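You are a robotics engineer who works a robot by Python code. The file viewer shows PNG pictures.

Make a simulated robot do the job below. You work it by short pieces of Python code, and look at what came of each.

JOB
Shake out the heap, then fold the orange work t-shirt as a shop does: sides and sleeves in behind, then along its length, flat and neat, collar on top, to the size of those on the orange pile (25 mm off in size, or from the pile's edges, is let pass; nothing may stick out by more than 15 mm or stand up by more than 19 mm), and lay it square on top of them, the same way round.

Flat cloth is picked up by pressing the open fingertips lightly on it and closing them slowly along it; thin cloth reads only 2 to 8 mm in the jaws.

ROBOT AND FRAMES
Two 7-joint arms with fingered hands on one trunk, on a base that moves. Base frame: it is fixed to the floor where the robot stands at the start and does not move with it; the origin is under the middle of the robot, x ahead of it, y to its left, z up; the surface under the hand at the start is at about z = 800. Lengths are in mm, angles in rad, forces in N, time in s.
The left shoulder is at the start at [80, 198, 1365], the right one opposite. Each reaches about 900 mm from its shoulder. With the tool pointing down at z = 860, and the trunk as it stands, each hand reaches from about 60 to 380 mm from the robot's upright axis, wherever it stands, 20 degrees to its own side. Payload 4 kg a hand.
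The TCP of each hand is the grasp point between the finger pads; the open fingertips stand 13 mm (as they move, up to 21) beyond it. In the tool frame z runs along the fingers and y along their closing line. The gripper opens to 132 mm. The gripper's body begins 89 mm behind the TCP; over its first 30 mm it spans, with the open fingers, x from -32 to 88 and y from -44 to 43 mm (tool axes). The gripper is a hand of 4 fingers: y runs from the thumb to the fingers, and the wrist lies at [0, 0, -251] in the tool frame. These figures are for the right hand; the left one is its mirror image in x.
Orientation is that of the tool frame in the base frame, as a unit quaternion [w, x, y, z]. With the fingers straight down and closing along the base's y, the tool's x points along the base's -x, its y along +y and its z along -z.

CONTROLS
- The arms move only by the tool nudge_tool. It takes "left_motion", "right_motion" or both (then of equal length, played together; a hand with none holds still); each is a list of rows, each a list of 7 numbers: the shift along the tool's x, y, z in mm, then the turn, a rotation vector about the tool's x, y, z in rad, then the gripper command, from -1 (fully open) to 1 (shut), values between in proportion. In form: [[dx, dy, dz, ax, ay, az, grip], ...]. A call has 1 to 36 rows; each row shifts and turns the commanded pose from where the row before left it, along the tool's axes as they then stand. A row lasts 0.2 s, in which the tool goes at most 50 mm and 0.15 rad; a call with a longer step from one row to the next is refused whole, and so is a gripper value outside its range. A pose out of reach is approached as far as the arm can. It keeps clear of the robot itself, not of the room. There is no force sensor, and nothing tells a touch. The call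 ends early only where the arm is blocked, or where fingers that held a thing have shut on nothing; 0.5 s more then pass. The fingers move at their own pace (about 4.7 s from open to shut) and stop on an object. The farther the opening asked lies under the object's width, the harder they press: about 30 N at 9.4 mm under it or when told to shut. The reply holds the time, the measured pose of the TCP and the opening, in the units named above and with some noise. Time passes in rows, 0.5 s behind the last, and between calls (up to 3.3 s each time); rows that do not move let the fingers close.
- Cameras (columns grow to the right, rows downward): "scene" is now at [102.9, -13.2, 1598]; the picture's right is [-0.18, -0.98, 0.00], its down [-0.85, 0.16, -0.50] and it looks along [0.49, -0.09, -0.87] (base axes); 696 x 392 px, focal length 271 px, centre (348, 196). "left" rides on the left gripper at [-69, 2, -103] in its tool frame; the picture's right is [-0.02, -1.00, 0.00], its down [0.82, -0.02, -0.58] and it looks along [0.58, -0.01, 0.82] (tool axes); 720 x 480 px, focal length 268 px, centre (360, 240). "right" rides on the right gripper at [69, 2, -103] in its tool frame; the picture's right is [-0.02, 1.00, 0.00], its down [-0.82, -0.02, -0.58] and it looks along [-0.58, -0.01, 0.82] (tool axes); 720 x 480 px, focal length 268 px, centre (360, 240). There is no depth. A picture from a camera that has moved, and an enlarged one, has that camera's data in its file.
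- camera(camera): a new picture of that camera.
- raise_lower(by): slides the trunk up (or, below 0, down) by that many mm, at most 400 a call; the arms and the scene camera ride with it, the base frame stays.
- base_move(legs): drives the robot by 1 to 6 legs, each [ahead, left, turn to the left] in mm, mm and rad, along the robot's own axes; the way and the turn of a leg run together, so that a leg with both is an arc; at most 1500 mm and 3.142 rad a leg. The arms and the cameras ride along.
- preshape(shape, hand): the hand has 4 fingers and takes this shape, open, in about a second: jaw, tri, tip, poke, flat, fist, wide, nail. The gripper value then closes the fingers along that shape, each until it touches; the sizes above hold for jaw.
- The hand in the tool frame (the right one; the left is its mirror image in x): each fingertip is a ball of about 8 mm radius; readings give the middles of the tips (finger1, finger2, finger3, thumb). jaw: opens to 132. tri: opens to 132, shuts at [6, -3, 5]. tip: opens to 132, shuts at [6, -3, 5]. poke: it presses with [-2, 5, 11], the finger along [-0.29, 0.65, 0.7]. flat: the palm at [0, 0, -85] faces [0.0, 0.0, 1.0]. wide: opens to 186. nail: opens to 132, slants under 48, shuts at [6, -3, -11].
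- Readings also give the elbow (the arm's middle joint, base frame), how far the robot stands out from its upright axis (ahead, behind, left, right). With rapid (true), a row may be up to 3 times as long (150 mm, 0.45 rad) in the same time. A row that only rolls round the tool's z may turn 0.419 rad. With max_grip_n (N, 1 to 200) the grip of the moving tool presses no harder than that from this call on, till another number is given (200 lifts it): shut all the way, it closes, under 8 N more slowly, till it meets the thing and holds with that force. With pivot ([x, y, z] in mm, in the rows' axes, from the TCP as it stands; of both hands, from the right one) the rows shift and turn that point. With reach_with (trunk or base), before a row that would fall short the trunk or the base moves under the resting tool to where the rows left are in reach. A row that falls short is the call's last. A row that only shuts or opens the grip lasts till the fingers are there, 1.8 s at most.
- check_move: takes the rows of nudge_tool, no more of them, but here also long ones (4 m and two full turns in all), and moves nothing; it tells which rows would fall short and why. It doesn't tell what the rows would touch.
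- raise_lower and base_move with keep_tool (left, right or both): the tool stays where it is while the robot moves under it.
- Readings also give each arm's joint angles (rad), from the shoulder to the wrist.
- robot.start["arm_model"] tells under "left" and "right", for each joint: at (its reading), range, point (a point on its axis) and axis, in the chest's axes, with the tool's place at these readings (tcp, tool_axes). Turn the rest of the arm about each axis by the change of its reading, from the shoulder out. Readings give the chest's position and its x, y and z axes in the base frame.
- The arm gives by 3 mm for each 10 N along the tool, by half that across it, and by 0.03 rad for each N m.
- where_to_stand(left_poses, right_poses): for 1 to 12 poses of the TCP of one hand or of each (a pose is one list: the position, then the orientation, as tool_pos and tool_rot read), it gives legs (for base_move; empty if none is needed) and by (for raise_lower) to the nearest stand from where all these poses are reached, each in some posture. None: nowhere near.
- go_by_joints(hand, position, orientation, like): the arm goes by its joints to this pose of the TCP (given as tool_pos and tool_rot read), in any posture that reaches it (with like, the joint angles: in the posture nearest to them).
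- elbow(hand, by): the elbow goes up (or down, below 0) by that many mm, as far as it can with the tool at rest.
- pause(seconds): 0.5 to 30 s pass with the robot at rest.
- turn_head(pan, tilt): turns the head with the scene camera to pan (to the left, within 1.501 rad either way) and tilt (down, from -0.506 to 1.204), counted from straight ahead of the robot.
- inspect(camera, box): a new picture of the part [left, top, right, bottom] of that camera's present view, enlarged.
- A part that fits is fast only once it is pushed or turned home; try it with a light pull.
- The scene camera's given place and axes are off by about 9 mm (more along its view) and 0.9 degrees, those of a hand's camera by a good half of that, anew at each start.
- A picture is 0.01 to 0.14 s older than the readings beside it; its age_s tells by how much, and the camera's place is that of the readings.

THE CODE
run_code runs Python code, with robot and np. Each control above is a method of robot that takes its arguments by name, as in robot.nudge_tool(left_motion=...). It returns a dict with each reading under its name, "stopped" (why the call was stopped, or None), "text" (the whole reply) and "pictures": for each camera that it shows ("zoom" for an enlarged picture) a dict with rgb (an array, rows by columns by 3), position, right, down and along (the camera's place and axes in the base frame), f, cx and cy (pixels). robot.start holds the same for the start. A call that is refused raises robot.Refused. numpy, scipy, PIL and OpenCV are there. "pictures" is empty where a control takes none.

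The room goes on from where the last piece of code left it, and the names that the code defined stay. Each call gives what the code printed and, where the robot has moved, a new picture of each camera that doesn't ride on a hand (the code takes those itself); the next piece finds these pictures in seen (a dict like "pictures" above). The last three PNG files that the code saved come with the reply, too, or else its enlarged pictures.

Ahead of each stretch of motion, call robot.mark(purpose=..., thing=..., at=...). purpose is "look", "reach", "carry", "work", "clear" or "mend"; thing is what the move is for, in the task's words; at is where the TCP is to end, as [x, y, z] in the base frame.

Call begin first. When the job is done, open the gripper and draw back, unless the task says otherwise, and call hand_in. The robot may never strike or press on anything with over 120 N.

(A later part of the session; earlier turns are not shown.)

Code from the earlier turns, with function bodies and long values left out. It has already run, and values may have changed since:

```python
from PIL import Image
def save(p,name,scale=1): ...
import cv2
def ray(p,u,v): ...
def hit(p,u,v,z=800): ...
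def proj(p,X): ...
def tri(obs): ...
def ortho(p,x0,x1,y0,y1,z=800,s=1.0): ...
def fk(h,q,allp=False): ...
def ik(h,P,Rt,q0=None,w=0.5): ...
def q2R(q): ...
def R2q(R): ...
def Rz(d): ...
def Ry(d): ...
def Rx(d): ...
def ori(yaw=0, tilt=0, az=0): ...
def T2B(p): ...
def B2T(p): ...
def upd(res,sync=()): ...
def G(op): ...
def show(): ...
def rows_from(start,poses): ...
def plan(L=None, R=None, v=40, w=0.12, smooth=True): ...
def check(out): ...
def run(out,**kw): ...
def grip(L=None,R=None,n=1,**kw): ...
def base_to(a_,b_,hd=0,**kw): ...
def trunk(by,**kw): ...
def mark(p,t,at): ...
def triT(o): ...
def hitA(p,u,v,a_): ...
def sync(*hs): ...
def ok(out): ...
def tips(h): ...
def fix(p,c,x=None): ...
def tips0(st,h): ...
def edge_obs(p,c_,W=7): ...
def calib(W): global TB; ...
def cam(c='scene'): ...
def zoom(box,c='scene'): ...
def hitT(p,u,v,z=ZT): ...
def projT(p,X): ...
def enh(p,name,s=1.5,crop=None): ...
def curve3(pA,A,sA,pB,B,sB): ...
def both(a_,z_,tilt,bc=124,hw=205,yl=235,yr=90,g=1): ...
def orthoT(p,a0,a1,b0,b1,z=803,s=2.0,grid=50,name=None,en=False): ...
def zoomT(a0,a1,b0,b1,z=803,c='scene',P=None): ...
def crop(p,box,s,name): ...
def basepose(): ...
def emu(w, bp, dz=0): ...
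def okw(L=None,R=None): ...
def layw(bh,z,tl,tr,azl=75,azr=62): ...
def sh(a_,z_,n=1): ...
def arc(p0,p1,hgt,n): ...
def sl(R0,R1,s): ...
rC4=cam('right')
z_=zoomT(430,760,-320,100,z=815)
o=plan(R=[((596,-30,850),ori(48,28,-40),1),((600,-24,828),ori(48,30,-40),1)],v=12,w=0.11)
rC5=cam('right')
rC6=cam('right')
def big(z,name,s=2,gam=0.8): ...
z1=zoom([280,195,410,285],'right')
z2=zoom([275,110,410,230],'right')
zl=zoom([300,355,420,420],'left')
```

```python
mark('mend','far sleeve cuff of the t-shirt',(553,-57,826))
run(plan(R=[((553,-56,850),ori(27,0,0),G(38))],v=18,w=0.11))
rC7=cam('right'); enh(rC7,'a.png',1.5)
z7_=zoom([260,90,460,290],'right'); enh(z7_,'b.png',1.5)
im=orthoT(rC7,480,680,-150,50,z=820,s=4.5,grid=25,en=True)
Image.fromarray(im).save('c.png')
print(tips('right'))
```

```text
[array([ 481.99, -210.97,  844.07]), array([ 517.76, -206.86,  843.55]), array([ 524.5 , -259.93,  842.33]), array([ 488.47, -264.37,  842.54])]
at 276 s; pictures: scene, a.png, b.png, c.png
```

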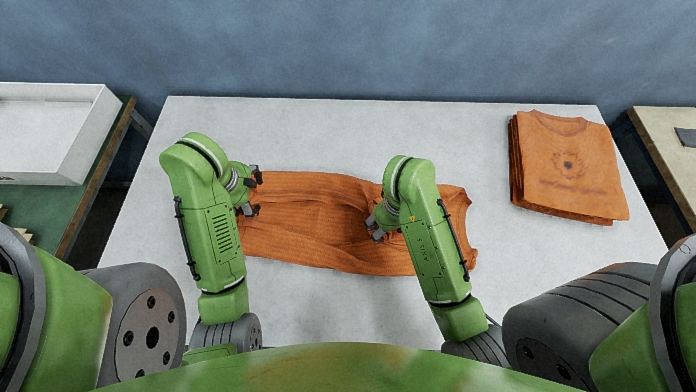

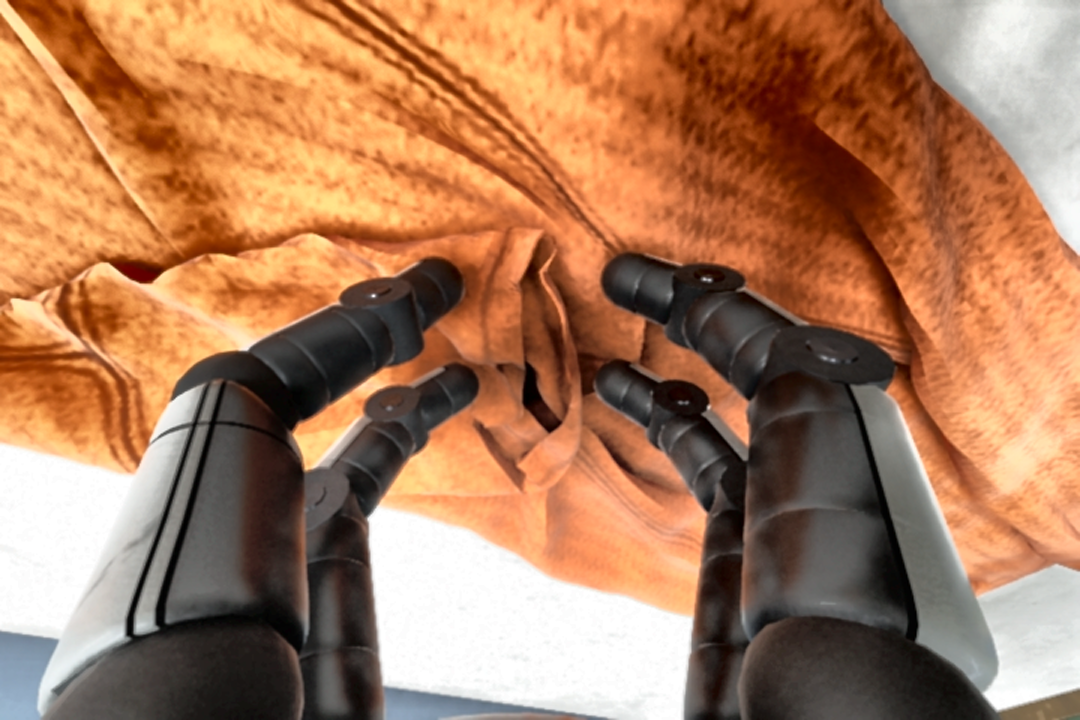

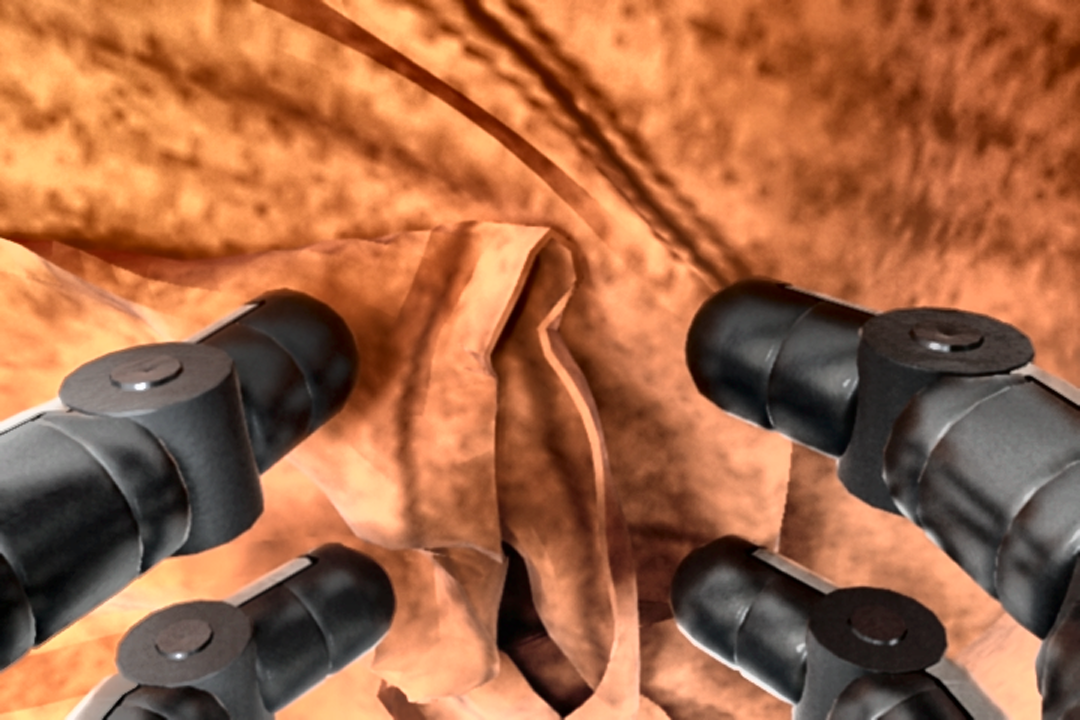

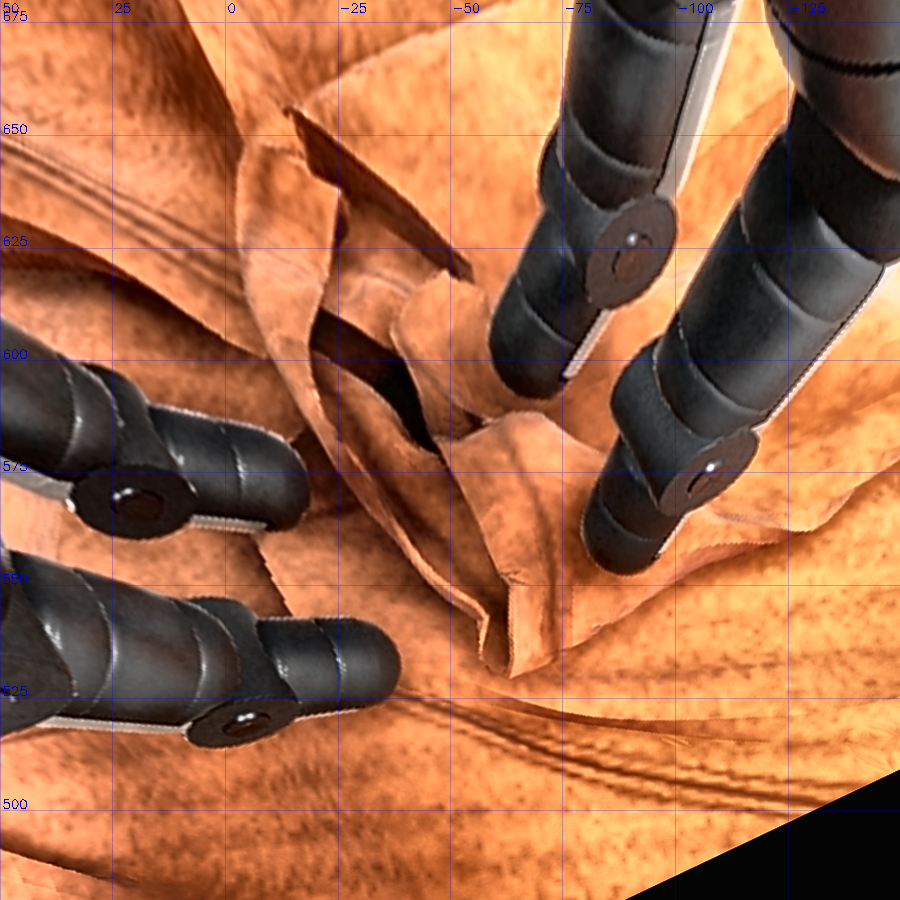

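```python
run(plan(R=[((554,-57,826),ori(27,0,0),G(38))],v=13))
rC8=cam('right'); enh(rC8,'a.png',1.5)
grip(R=1,n=2)
rC9=cam('right'); enh(rC9,'b.png',1.5)
run(plan(R=[((546,-66,852),ori(35,4,-40),1)],v=12))
show()
rC10=cam('right'); enh(rC10,'c.png',1.5)
```

```text
t 280.2 stopped None base T [224.6   48.24] hdg 0.1 chest z 1283.6
left T [615.07 289.34 900.8 ] cmd [614.95 289.4  900.9 ] z [ 0.26  0.   -0.97] y [-0.97  0.   -0.26] open 50.0 q [0.171, -0.586, 0.843, 1.955, 2.157, 2.559, -1.185] elb [288.05 242.12 991.  ]
right T [546.12 -66.3  852.2 ] cmd [546. -66. 852.] z [ 0.05 -0.04 -1.  ] y [-0.57  0.82 -0.06] open 0.0 q [-0.389, -0.918, 1.197, 1.648, 2.145, 2.435, 0.398] elb [ 257.   -170.48 1030.  ]
at 280 s; pictures: scene, a.png, b.png, c.png
```

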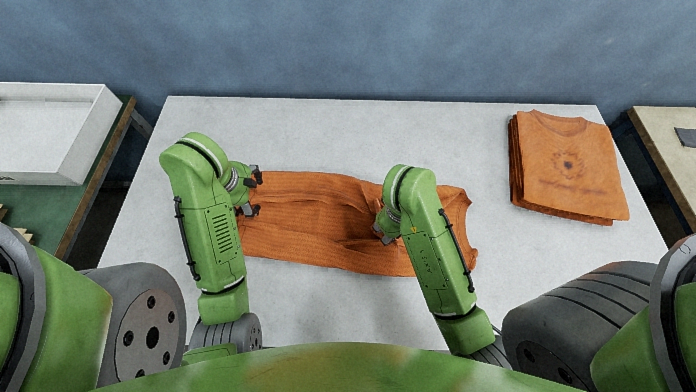

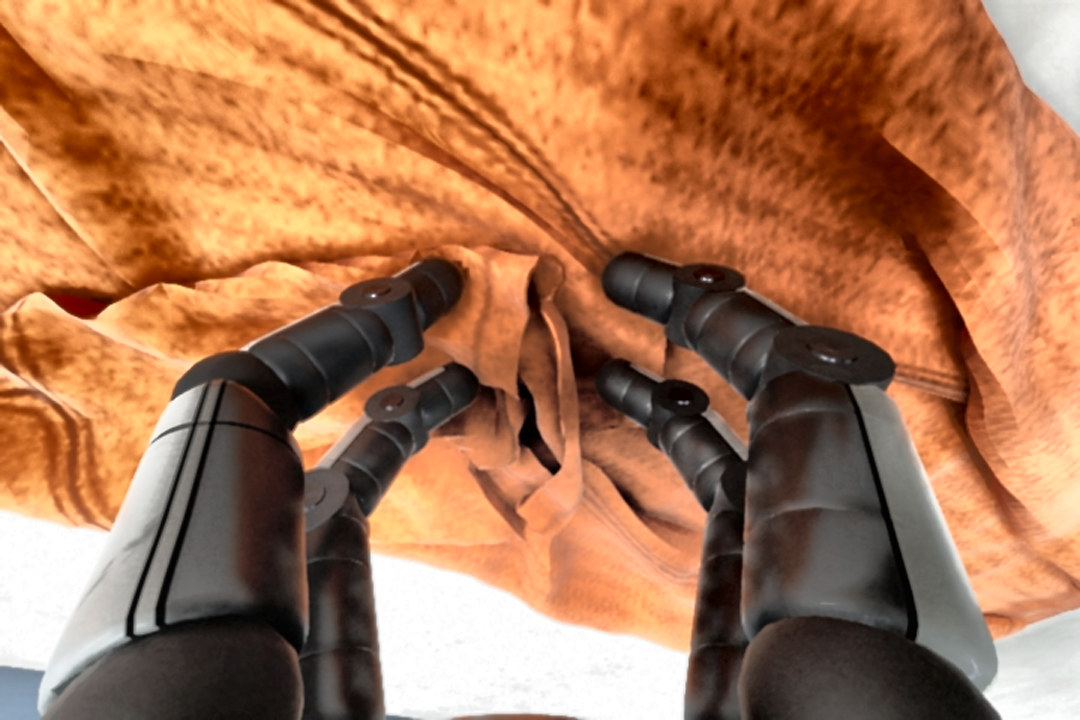

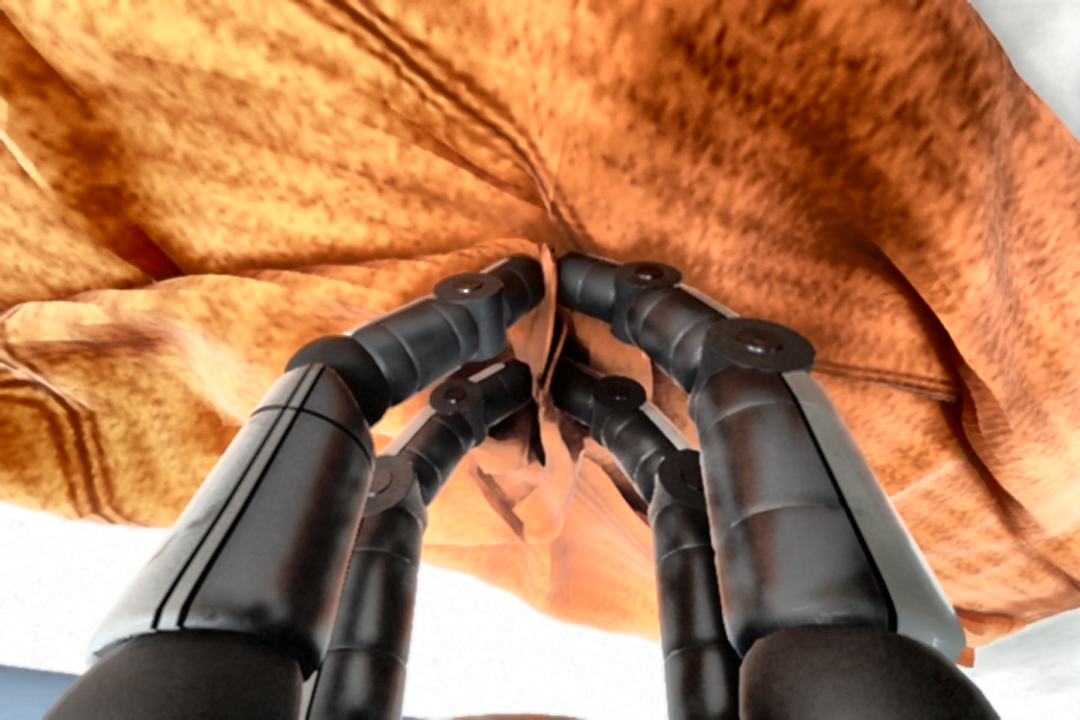

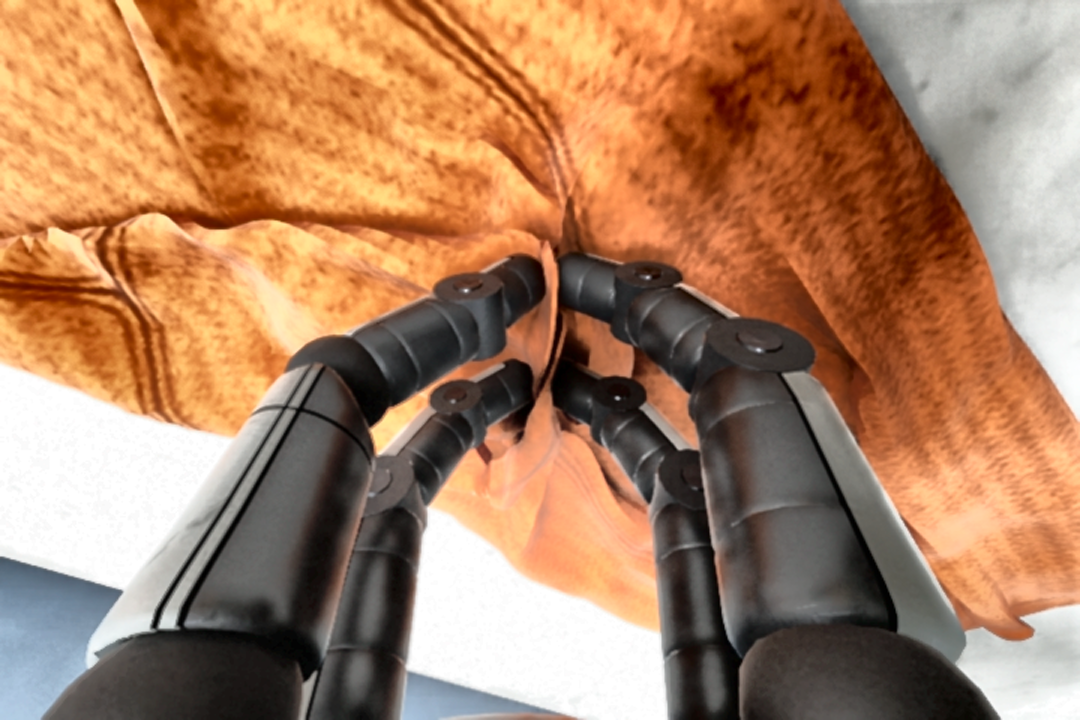

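```python
z1=zoom([310,100,440,220],'right'); big(z1,'a.png')
zl=zoom([220,330,440,420],'left'); big(zl,'b.png')
z_=zoomT(430,760,-320,150,z=815); orthoT(z_,430,760,-320,150,z=815,s=2.5,name='c.png',en=True)
```

```text
at 281 s; pictures: a.png, b.png, c.png
```

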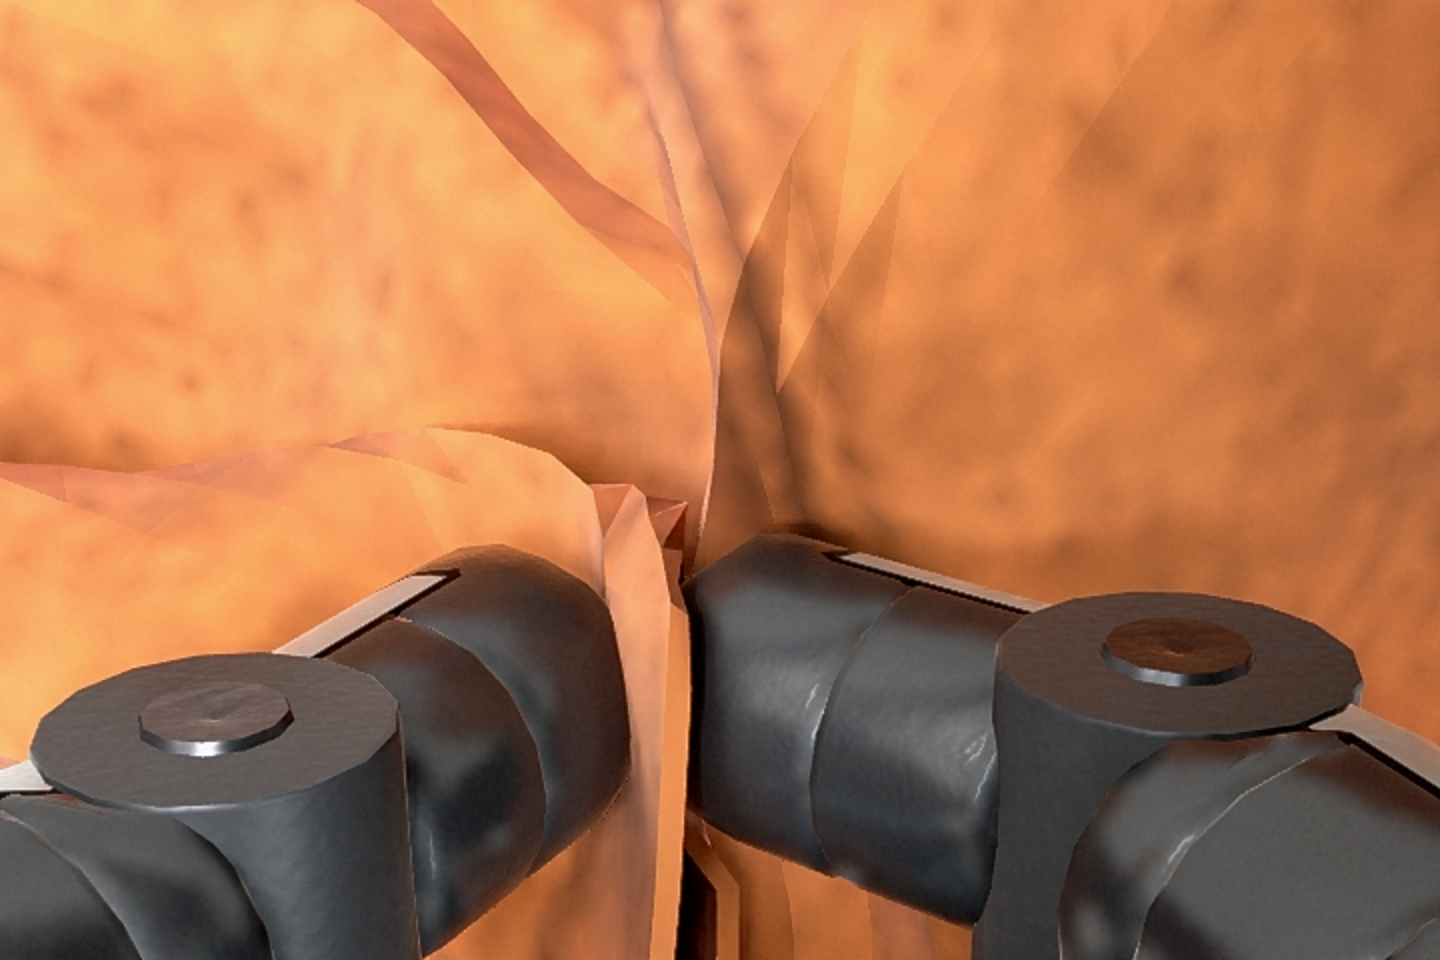

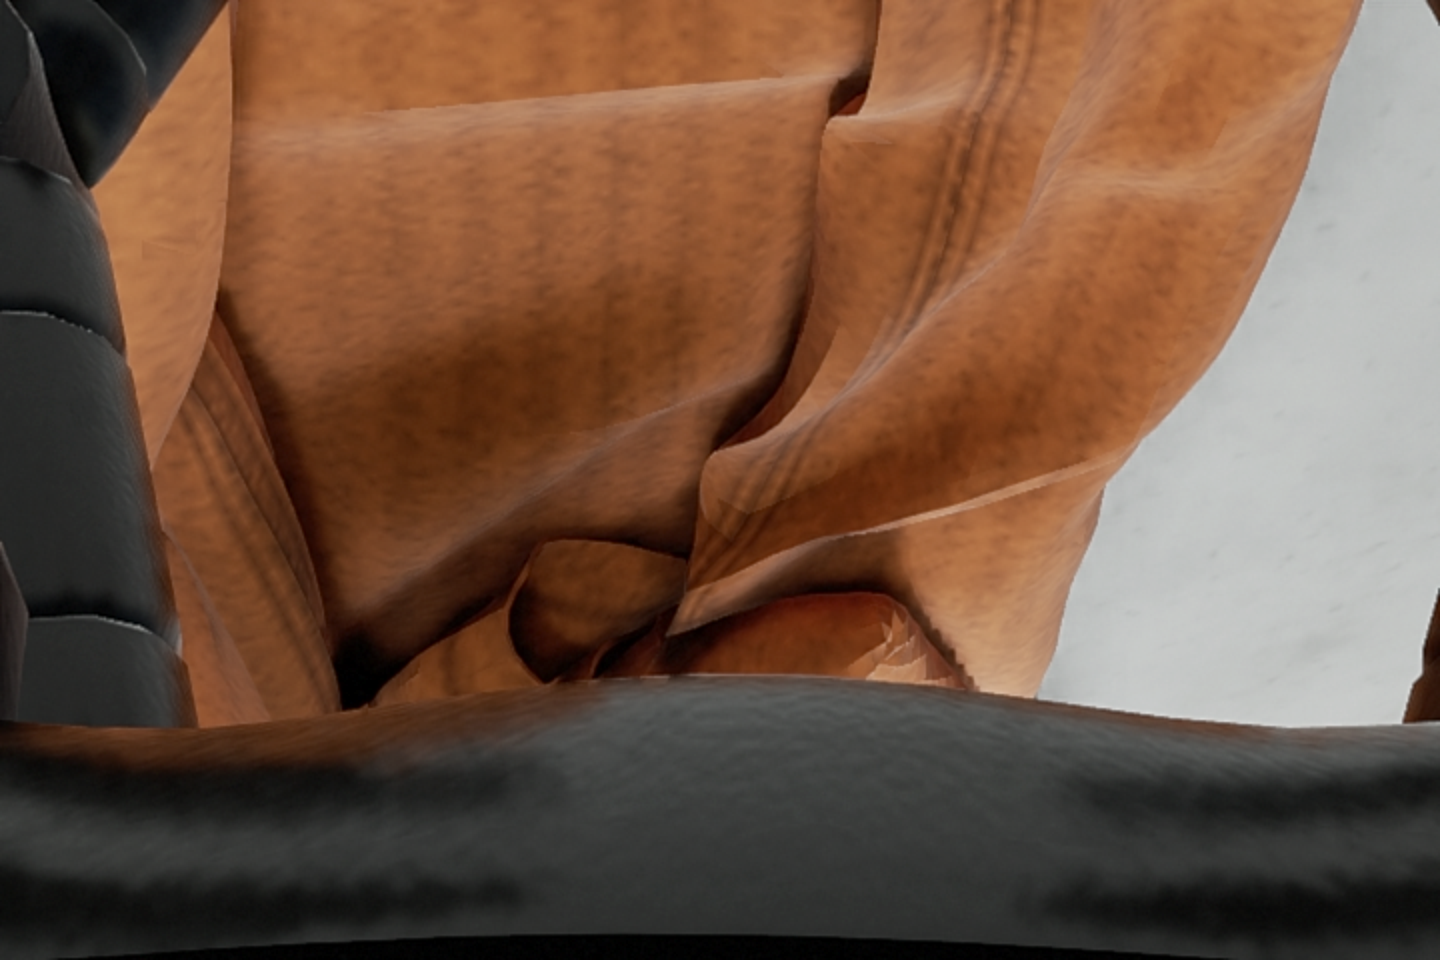

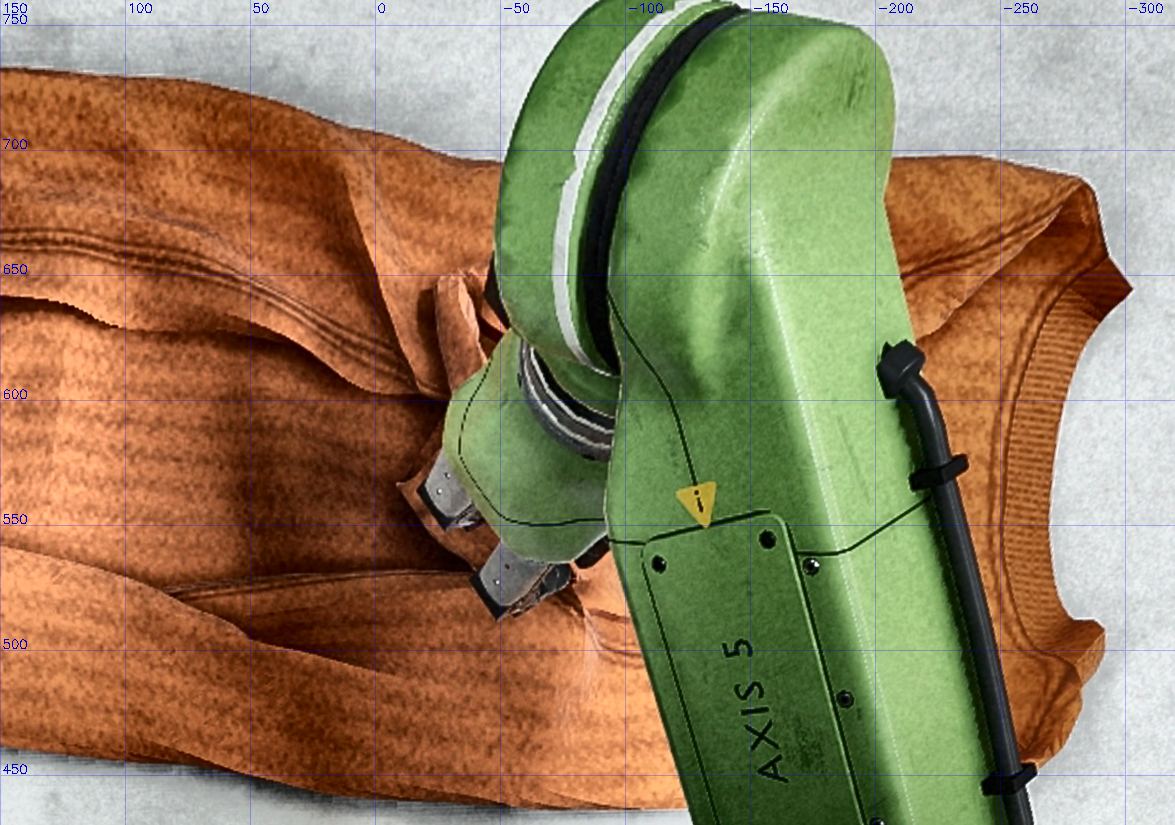

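```python
run(plan(R=[((553,-52,828),ori(27,0,0),1)],v=13))
grip(R=G(34),n=1)
run(plan(R=[((555,-54,848),ori(27,0,0),G(34)),((567,-69,850),ori(27,0,0),G(30))],v=20))
show()
rC11=cam('right'); enh(rC11,'a.png',1.5)
im=orthoT(rC11,480,680,-150,50,z=820,s=4.5,grid=25,en=True)
Image.fromarray(im).save('c.png')
zl=zoom([220,330,440,420],'left'); big(zl,'b.png',1.5)
```

```text
t 284.2 stopped None base T [224.6   48.24] hdg 0.1 chest z 1283.6
left T [615.3  289.31 900.7 ] cmd [614.95 289.4  900.9 ] z [ 0.26  0.   -0.97] y [-0.97  0.   -0.26] open 50.0 q [0.171, -0.586, 0.843, 1.955, 2.157, 2.559, -1.185] elb [288.05 242.12 991.  ]
right T [566.24 -68.98 849.4 ] cmd [567. -69. 850.] z [-0.    0.01 -1.  ] y [-0.45  0.89  0.01] open 30.1 q [-0.293, -0.819, 1.208, 1.543, 2.159, 2.505, 0.41] elb [ 281.15 -157.75 1027.  ]
at 284 s; pictures: scene, a.png, c.png, b.png
```

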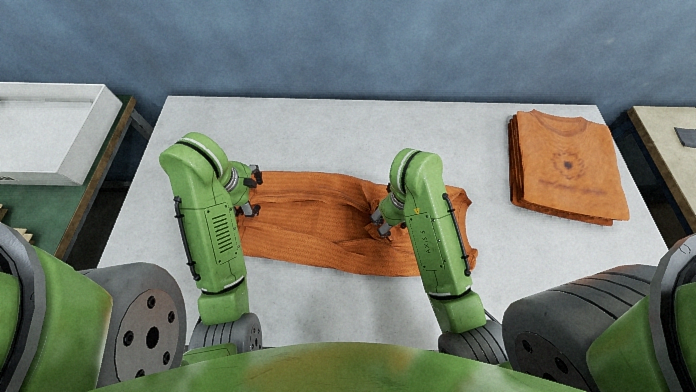

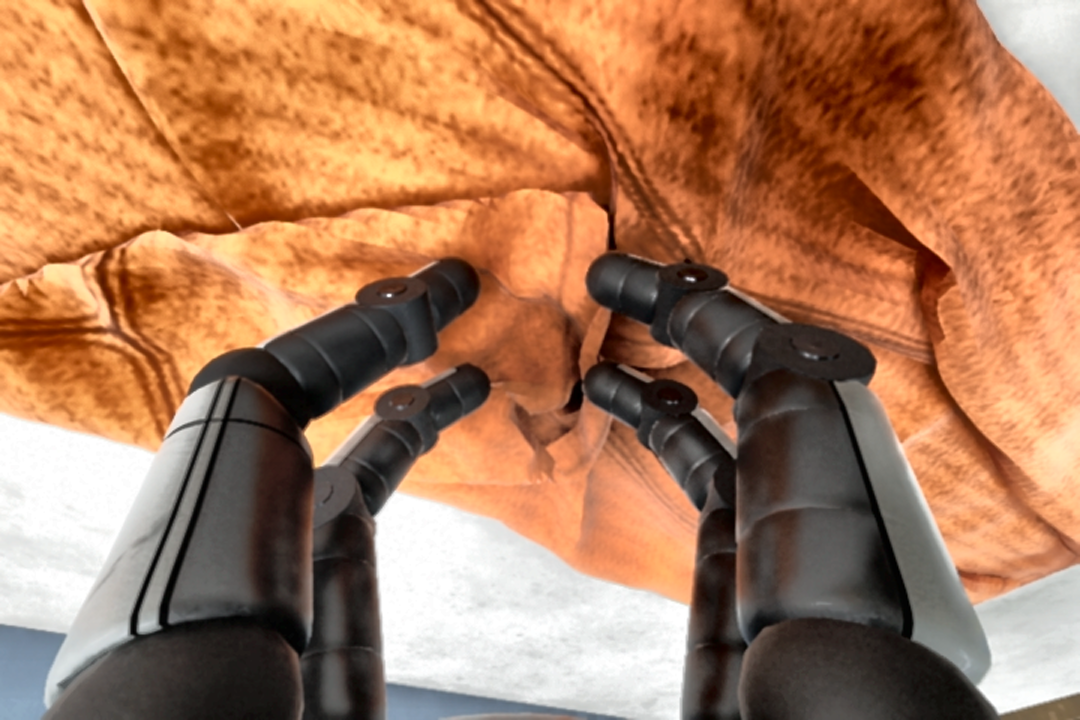

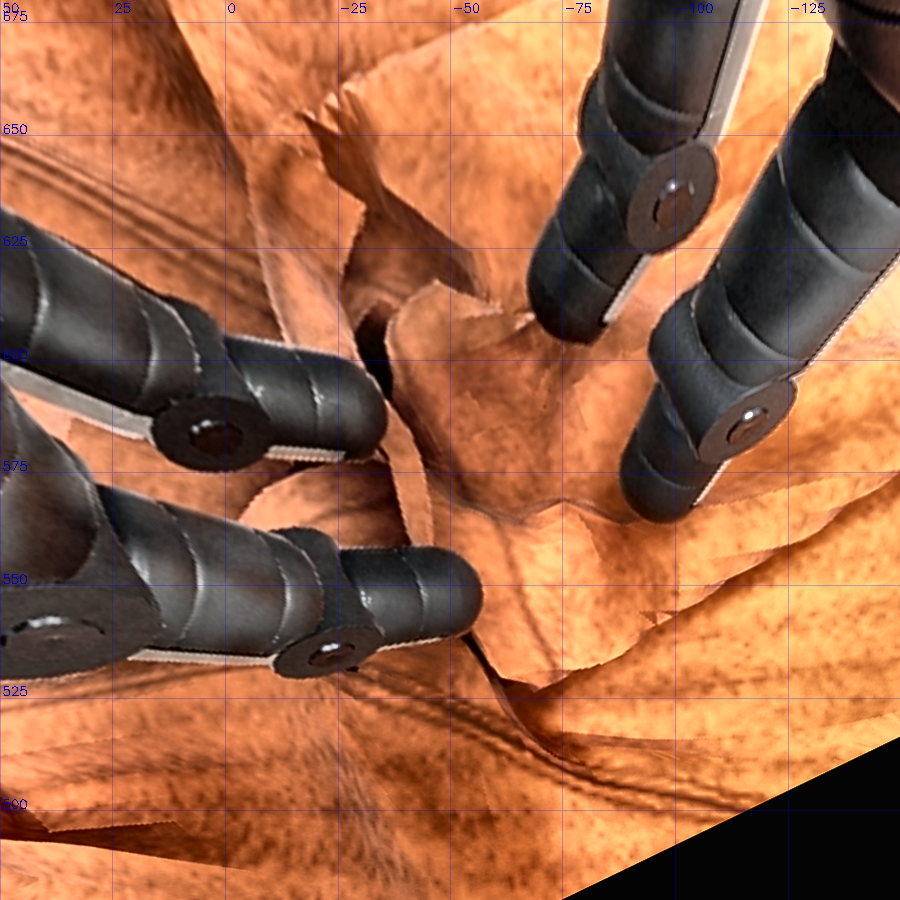

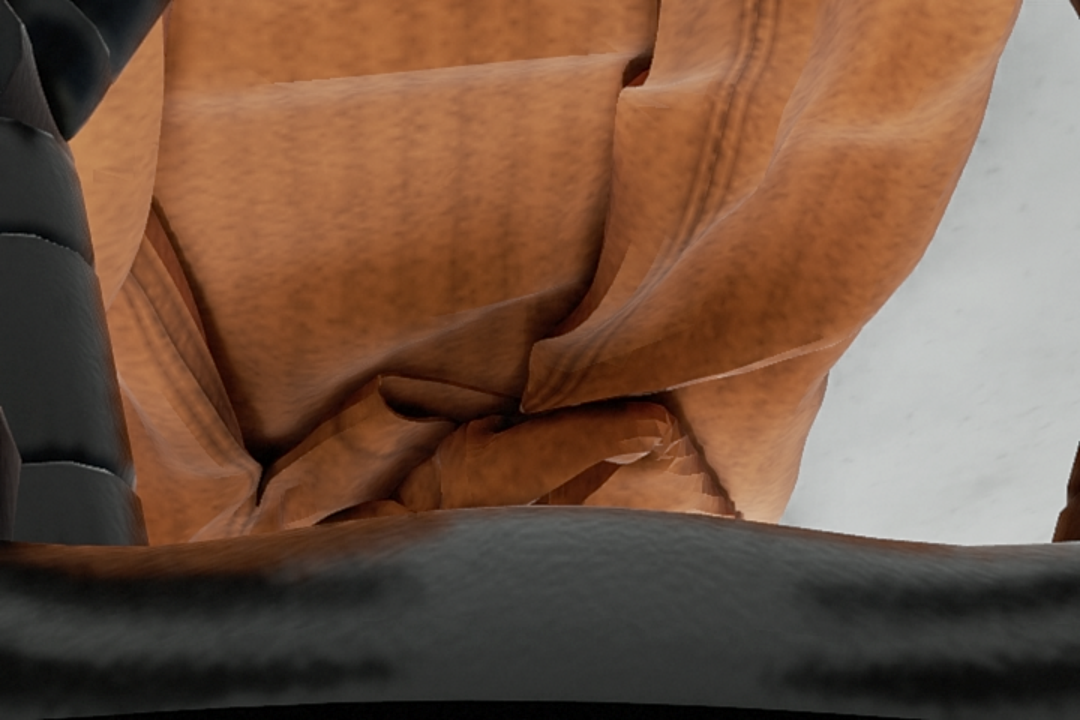

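```python
mark('mend','far sleeve cuff of the t-shirt',(570,-78,827))
run(plan(R=[((570,-78,840),ori(27,0,0),G(30)),((570,-78,827),ori(27,0,0),G(30))],v=14))
grip(R=1,n=2)
rC12=cam('right'); enh(rC12,'a.png',1.5)
run(plan(R=[((560,-88,860),ori(36,4,-40),1)],v=12))
show()
rC13=cam('right'); enh(rC13,'b.png',1.5)
zl=zoom([220,330,440,420],'left'); big(zl,'c.png',1.5)
```

```text
t 288.7 stopped None base T [224.6   48.24] hdg 0.1 chest z 1283.6
left T [614.89 289.28 900.8 ] cmd [614.95 289.4  900.9 ] z [ 0.26  0.   -0.97] y [-0.97  0.   -0.26] open 50.0 q [0.171, -0.586, 0.843, 1.955, 2.157, 2.559, -1.185] elb [288.05 242.12 991.  ]
right T [559.36 -87.72 859.9 ] cmd [560. -88. 860.] z [ 0.05 -0.04 -1.  ] y [-0.58  0.81 -0.06] open 0.0 q [-0.286, -0.911, 1.234, 1.621, 2.133, 2.459, 0.267] elb [ 261.95 -163.44 1033.  ]
at 289 s; pictures: scene, a.png, b.png, c.png
```

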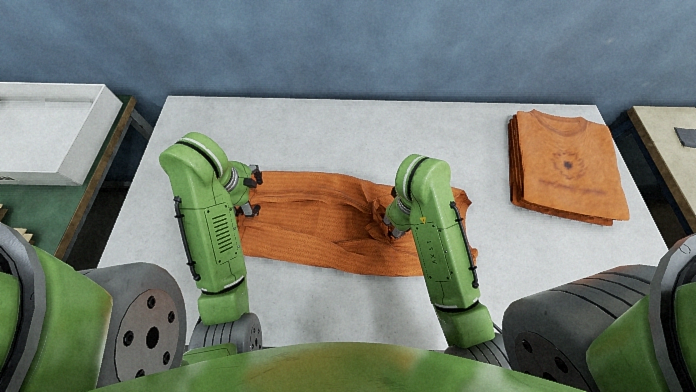

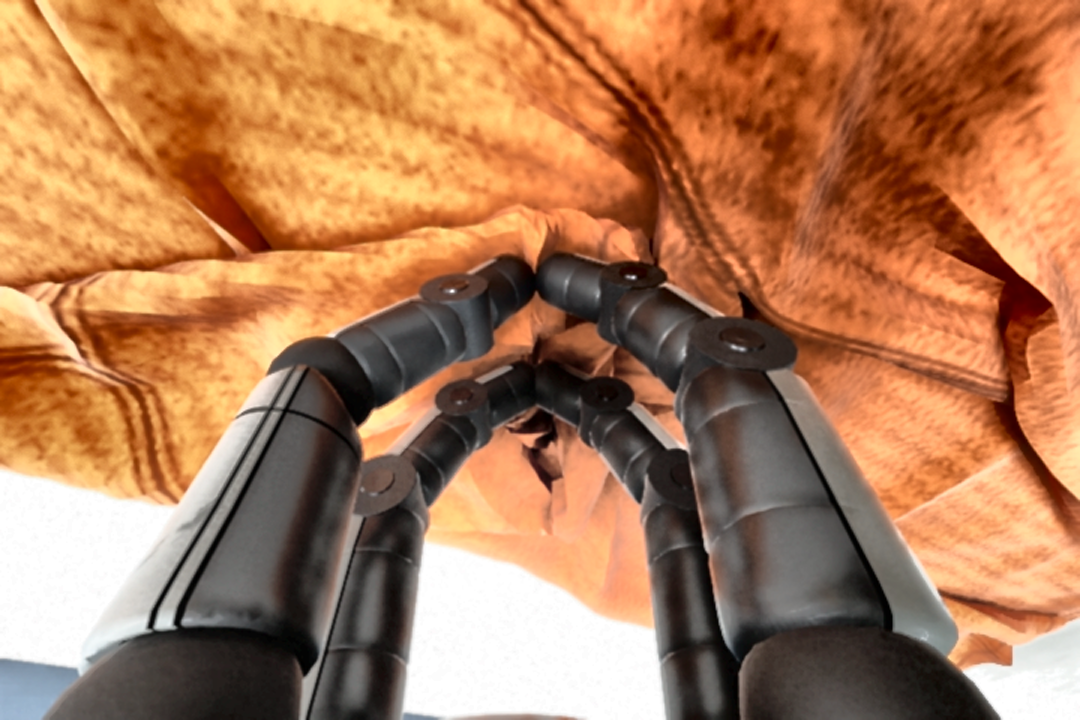

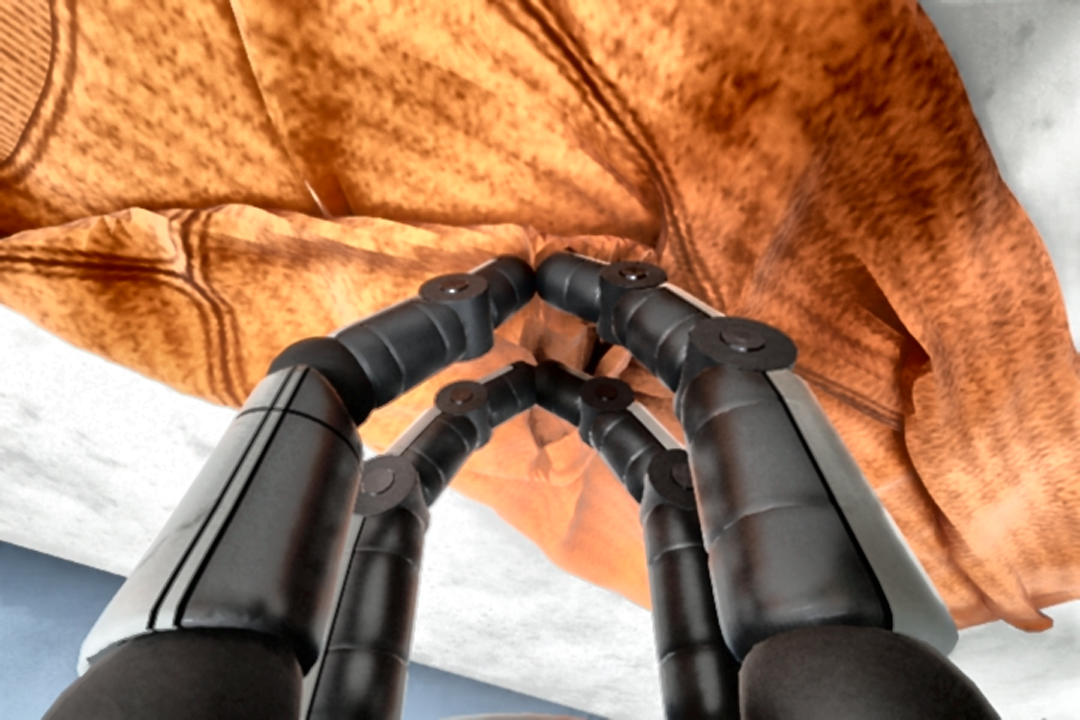

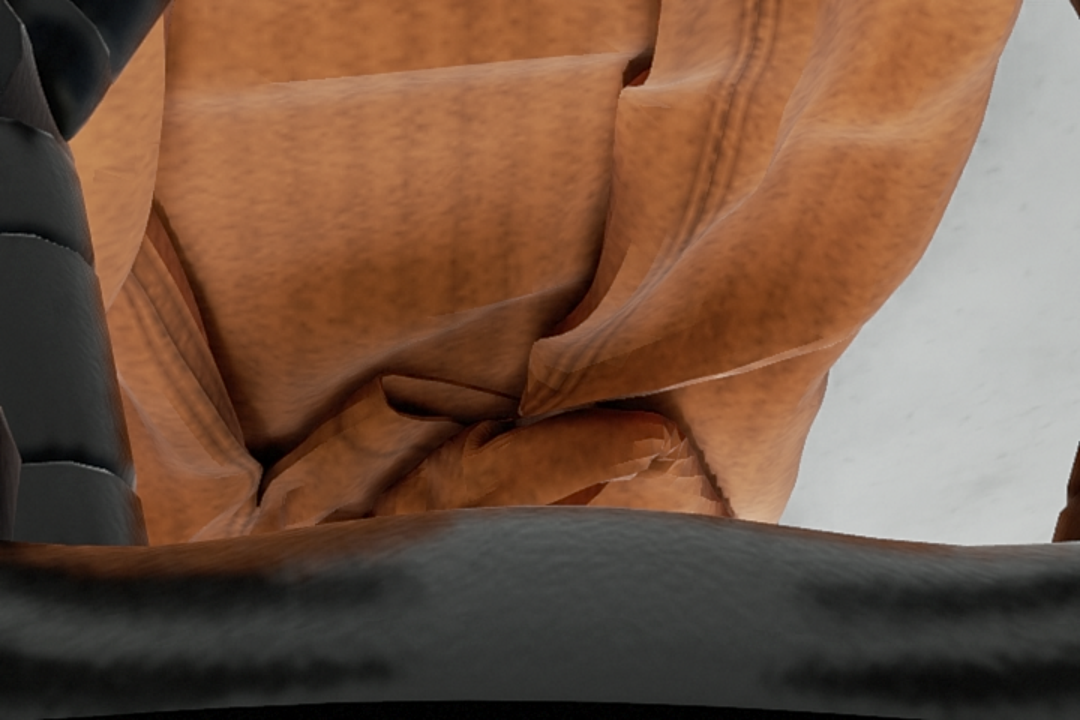

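```python
mark('mend','far sleeve of the t-shirt',(515,-100,832))
o=plan(R=[((528,-100,860),ori(48,10,-35),1)],v=10); print(ok(o)); run(o)
show()
rC14=cam('right'); enh(rC14,'a.png',1.5)
zl=zoom([220,330,440,420],'left'); big(zl,'b.png',1.5)
z_=zoomT(430,760,-320,150,z=815); orthoT(z_,430,760,-320,150,z=815,s=2.5,name='c.png',en=True)
```

```text
(True, '')
t 290.0 stopped None base T [224.6   48.24] hdg 0.1 chest z 1280.0
left T [614.54 289.05 901.  ] cmd [614.95 289.4  900.9 ] z [ 0.26  0.   -0.97] y [-0.97  0.   -0.26] open 50.0 q [0.171, -0.606, 0.883, 1.936, 2.155, 2.562, -1.187] elb [288.05 242.12 990.  ]
right T [ 526.6  -100.07  859.4 ] cmd [ 528. -100.  860.] z [ 0.14 -0.09 -0.99] y [-0.73  0.66 -0.17] open 0.0 q [-0.375, -1.04, 1.11, 1.873, 2.128, 2.339, 0.202] elb [ 214.97 -186.3  1030.  ]
at 290 s; pictures: scene, a.png, b.png, c.png
```

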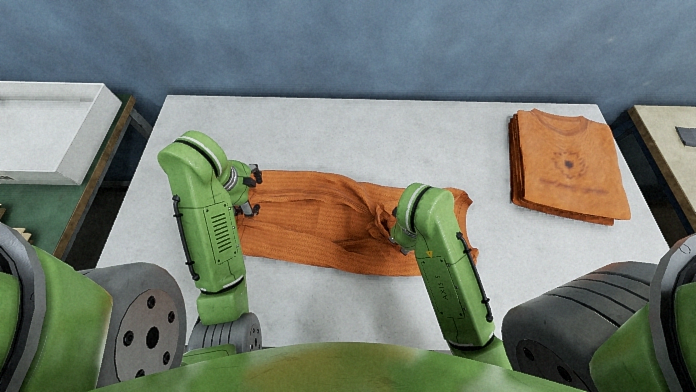

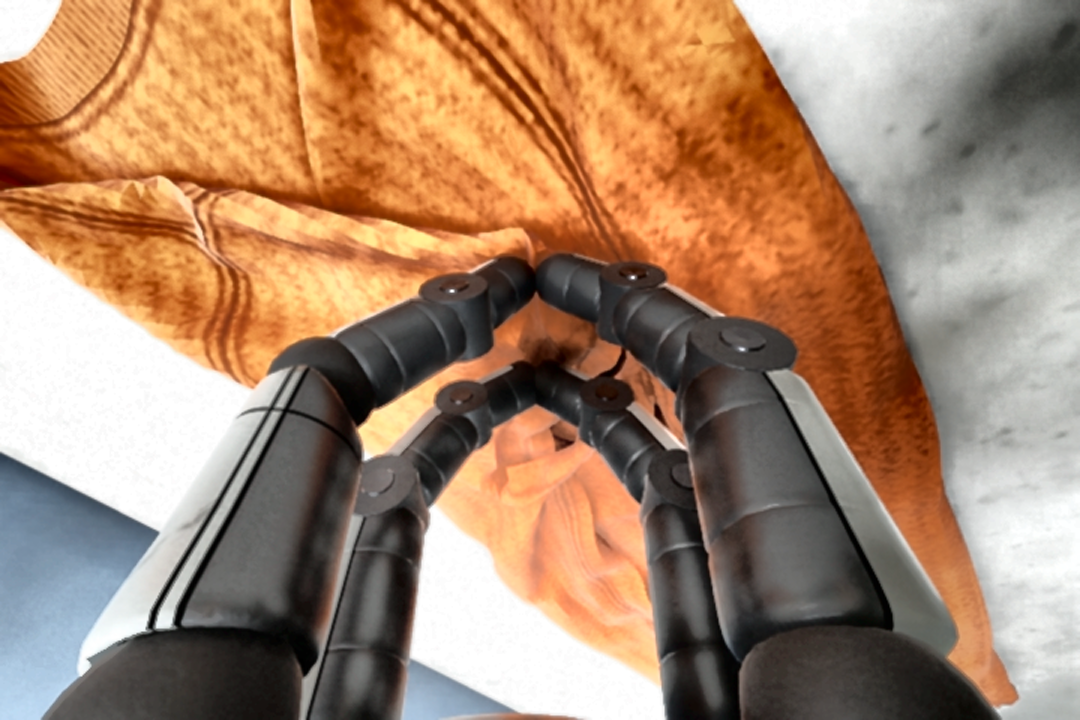

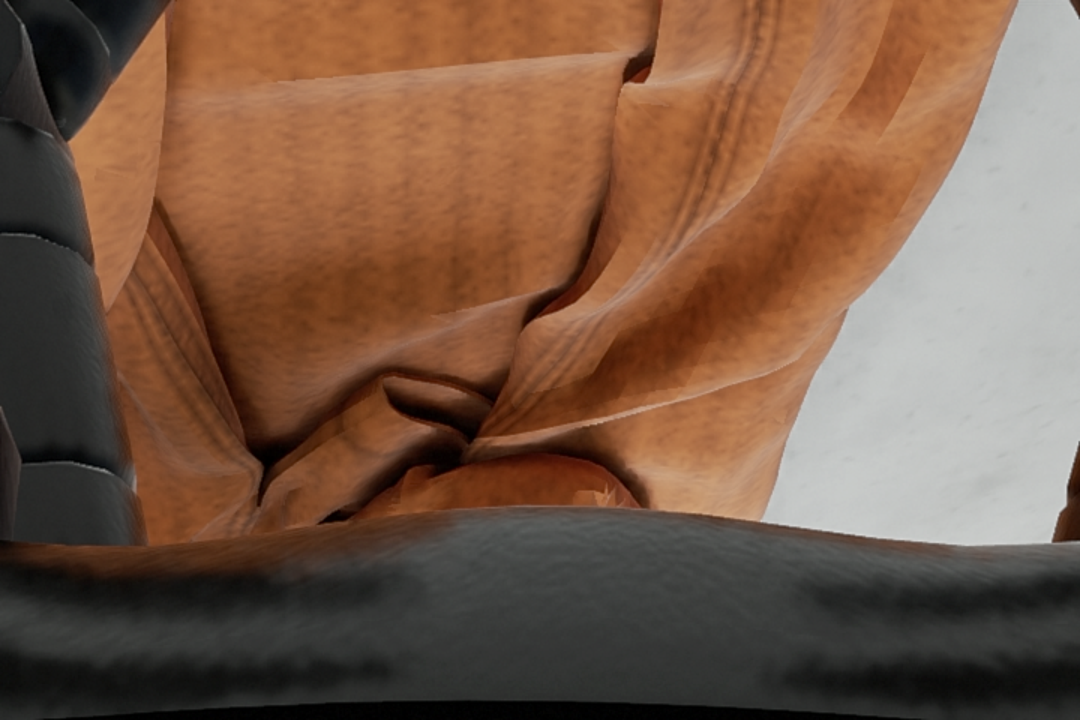

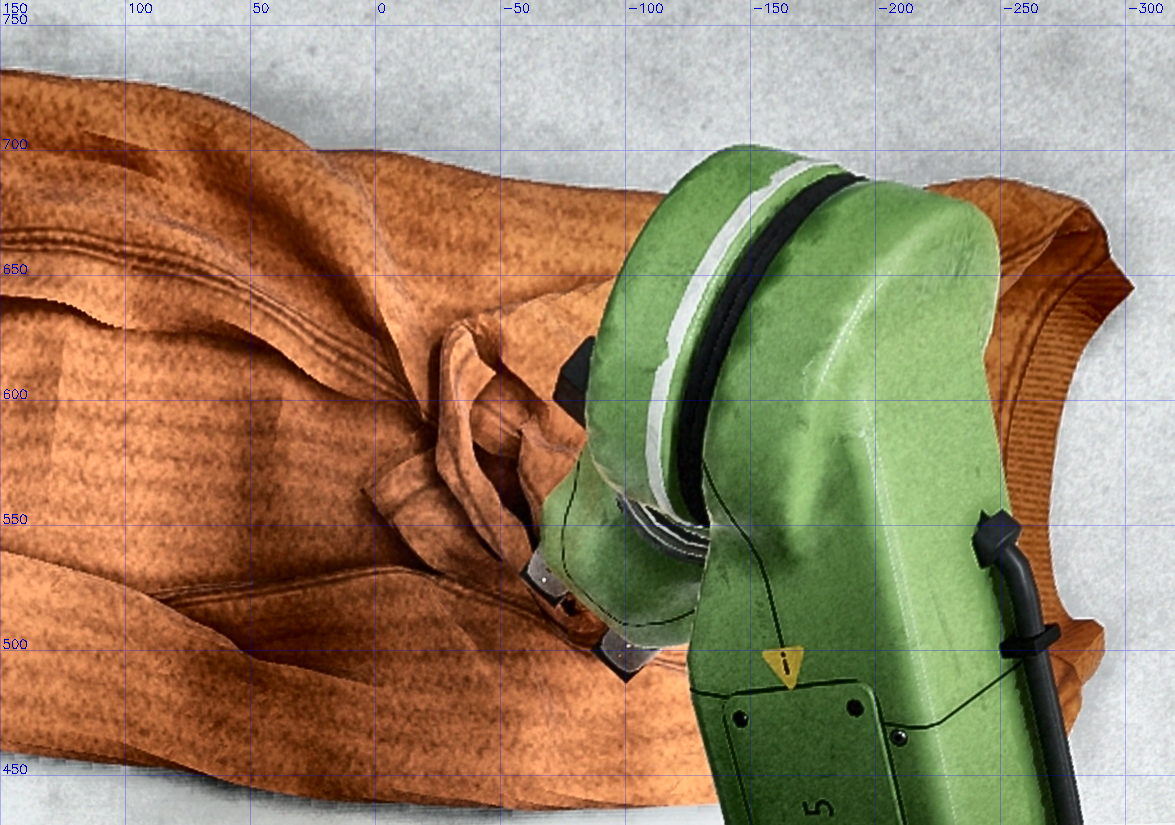

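```python
for t in (25,30,35,40):
    Rl=ori(90,t,-90); zt_=Rl[:,2]; d=np.array([0,np.cos(np.radians(t)),-np.sin(np.radians(t))])
    P=np.array([632,18,820.])-5*zt_-18*d
    w=[(P+[0,60,45],Rl,G(32)),(P+[0,8,22],Rl,G(32)),(P,Rl,G(32)),(P+[25,-15,15],Rl,1),(P+[45,-15,10],Rl,1)]
    print(t,np.round(P),ok(plan(L=w)))
```

```text
25 [632.   4. 832.] (True, '')
30 [632.   5. 833.] (True, '')
35 [632.   6. 834.] (False, 'left hand would fall short: row 8, 9, 10, 11 (row 8: joint 3, 5 at its end (1 is at the shoulder); short by 10.0 mm and 0.017 rad; another posture of ')
40 [632.   7. 835.] (False, 'left hand would fall short: row 7, 8, 9, 10, 12 (row 7: joint 5 at its end (1 is at the shoulder); short by 6.0 mm and 0.017 rad; another posture of t')
at 290 s; pictures: scene
```

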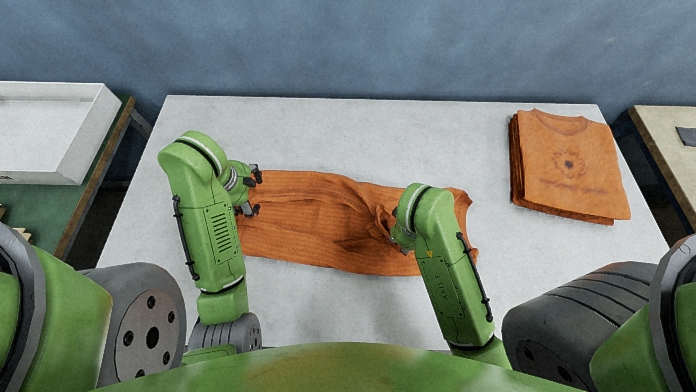

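```python
t=28; Rl=ori(90,t,-90); d=np.array([0,np.cos(np.radians(t)),-np.sin(np.radians(t))])
PL=np.array([632,18,820.])-5*Rl[:,2]-18*d
mark('mend','far side flap of the t-shirt',PL)
o=plan(L=[(PL+[0,70,50],Rl,G(32)),(PL+[0,14,30],Rl,G(32))],v=38); print(ok(o)); run(o)
show()
lD0=cam('left'); enh(lD0,'a.png',1.5)
lD0z=zoom([240,150,480,330],'left'); big(lD0z,'b.png',2)
print([np.round(B2T(x)) for x in tips('left')])
```

```text
(True, '')
t 292.5 stopped None base T [224.6   48.24] hdg 0.1 chest z 1282.4
left T [632.85  17.79 863.2 ] cmd [632.    18.45 862.87] z [ 0.   -0.47 -0.88] y [-1.  0. -0.] open 31.8 q [-0.323, -0.206, 0.572, 1.693, 2.747, 2.358, -0.379] elb [359.47 225.86 974.  ]
right T [ 527.52 -100.28  859.1 ] cmd [ 528. -100.  860.] z [ 0.14 -0.1  -0.99] y [-0.73  0.67 -0.17] open 0.0 q [-0.374, -1.026, 1.094, 1.874, 2.128, 2.34, 0.202] elb [ 215.82 -186.   1030.  ]
[array([609.,  31., 850.]), array([609.,  -1., 867.]), array([658.,   0., 867.]), array([657.,  32., 850.])]
at 293 s; pictures: scene, a.png, b.png
```

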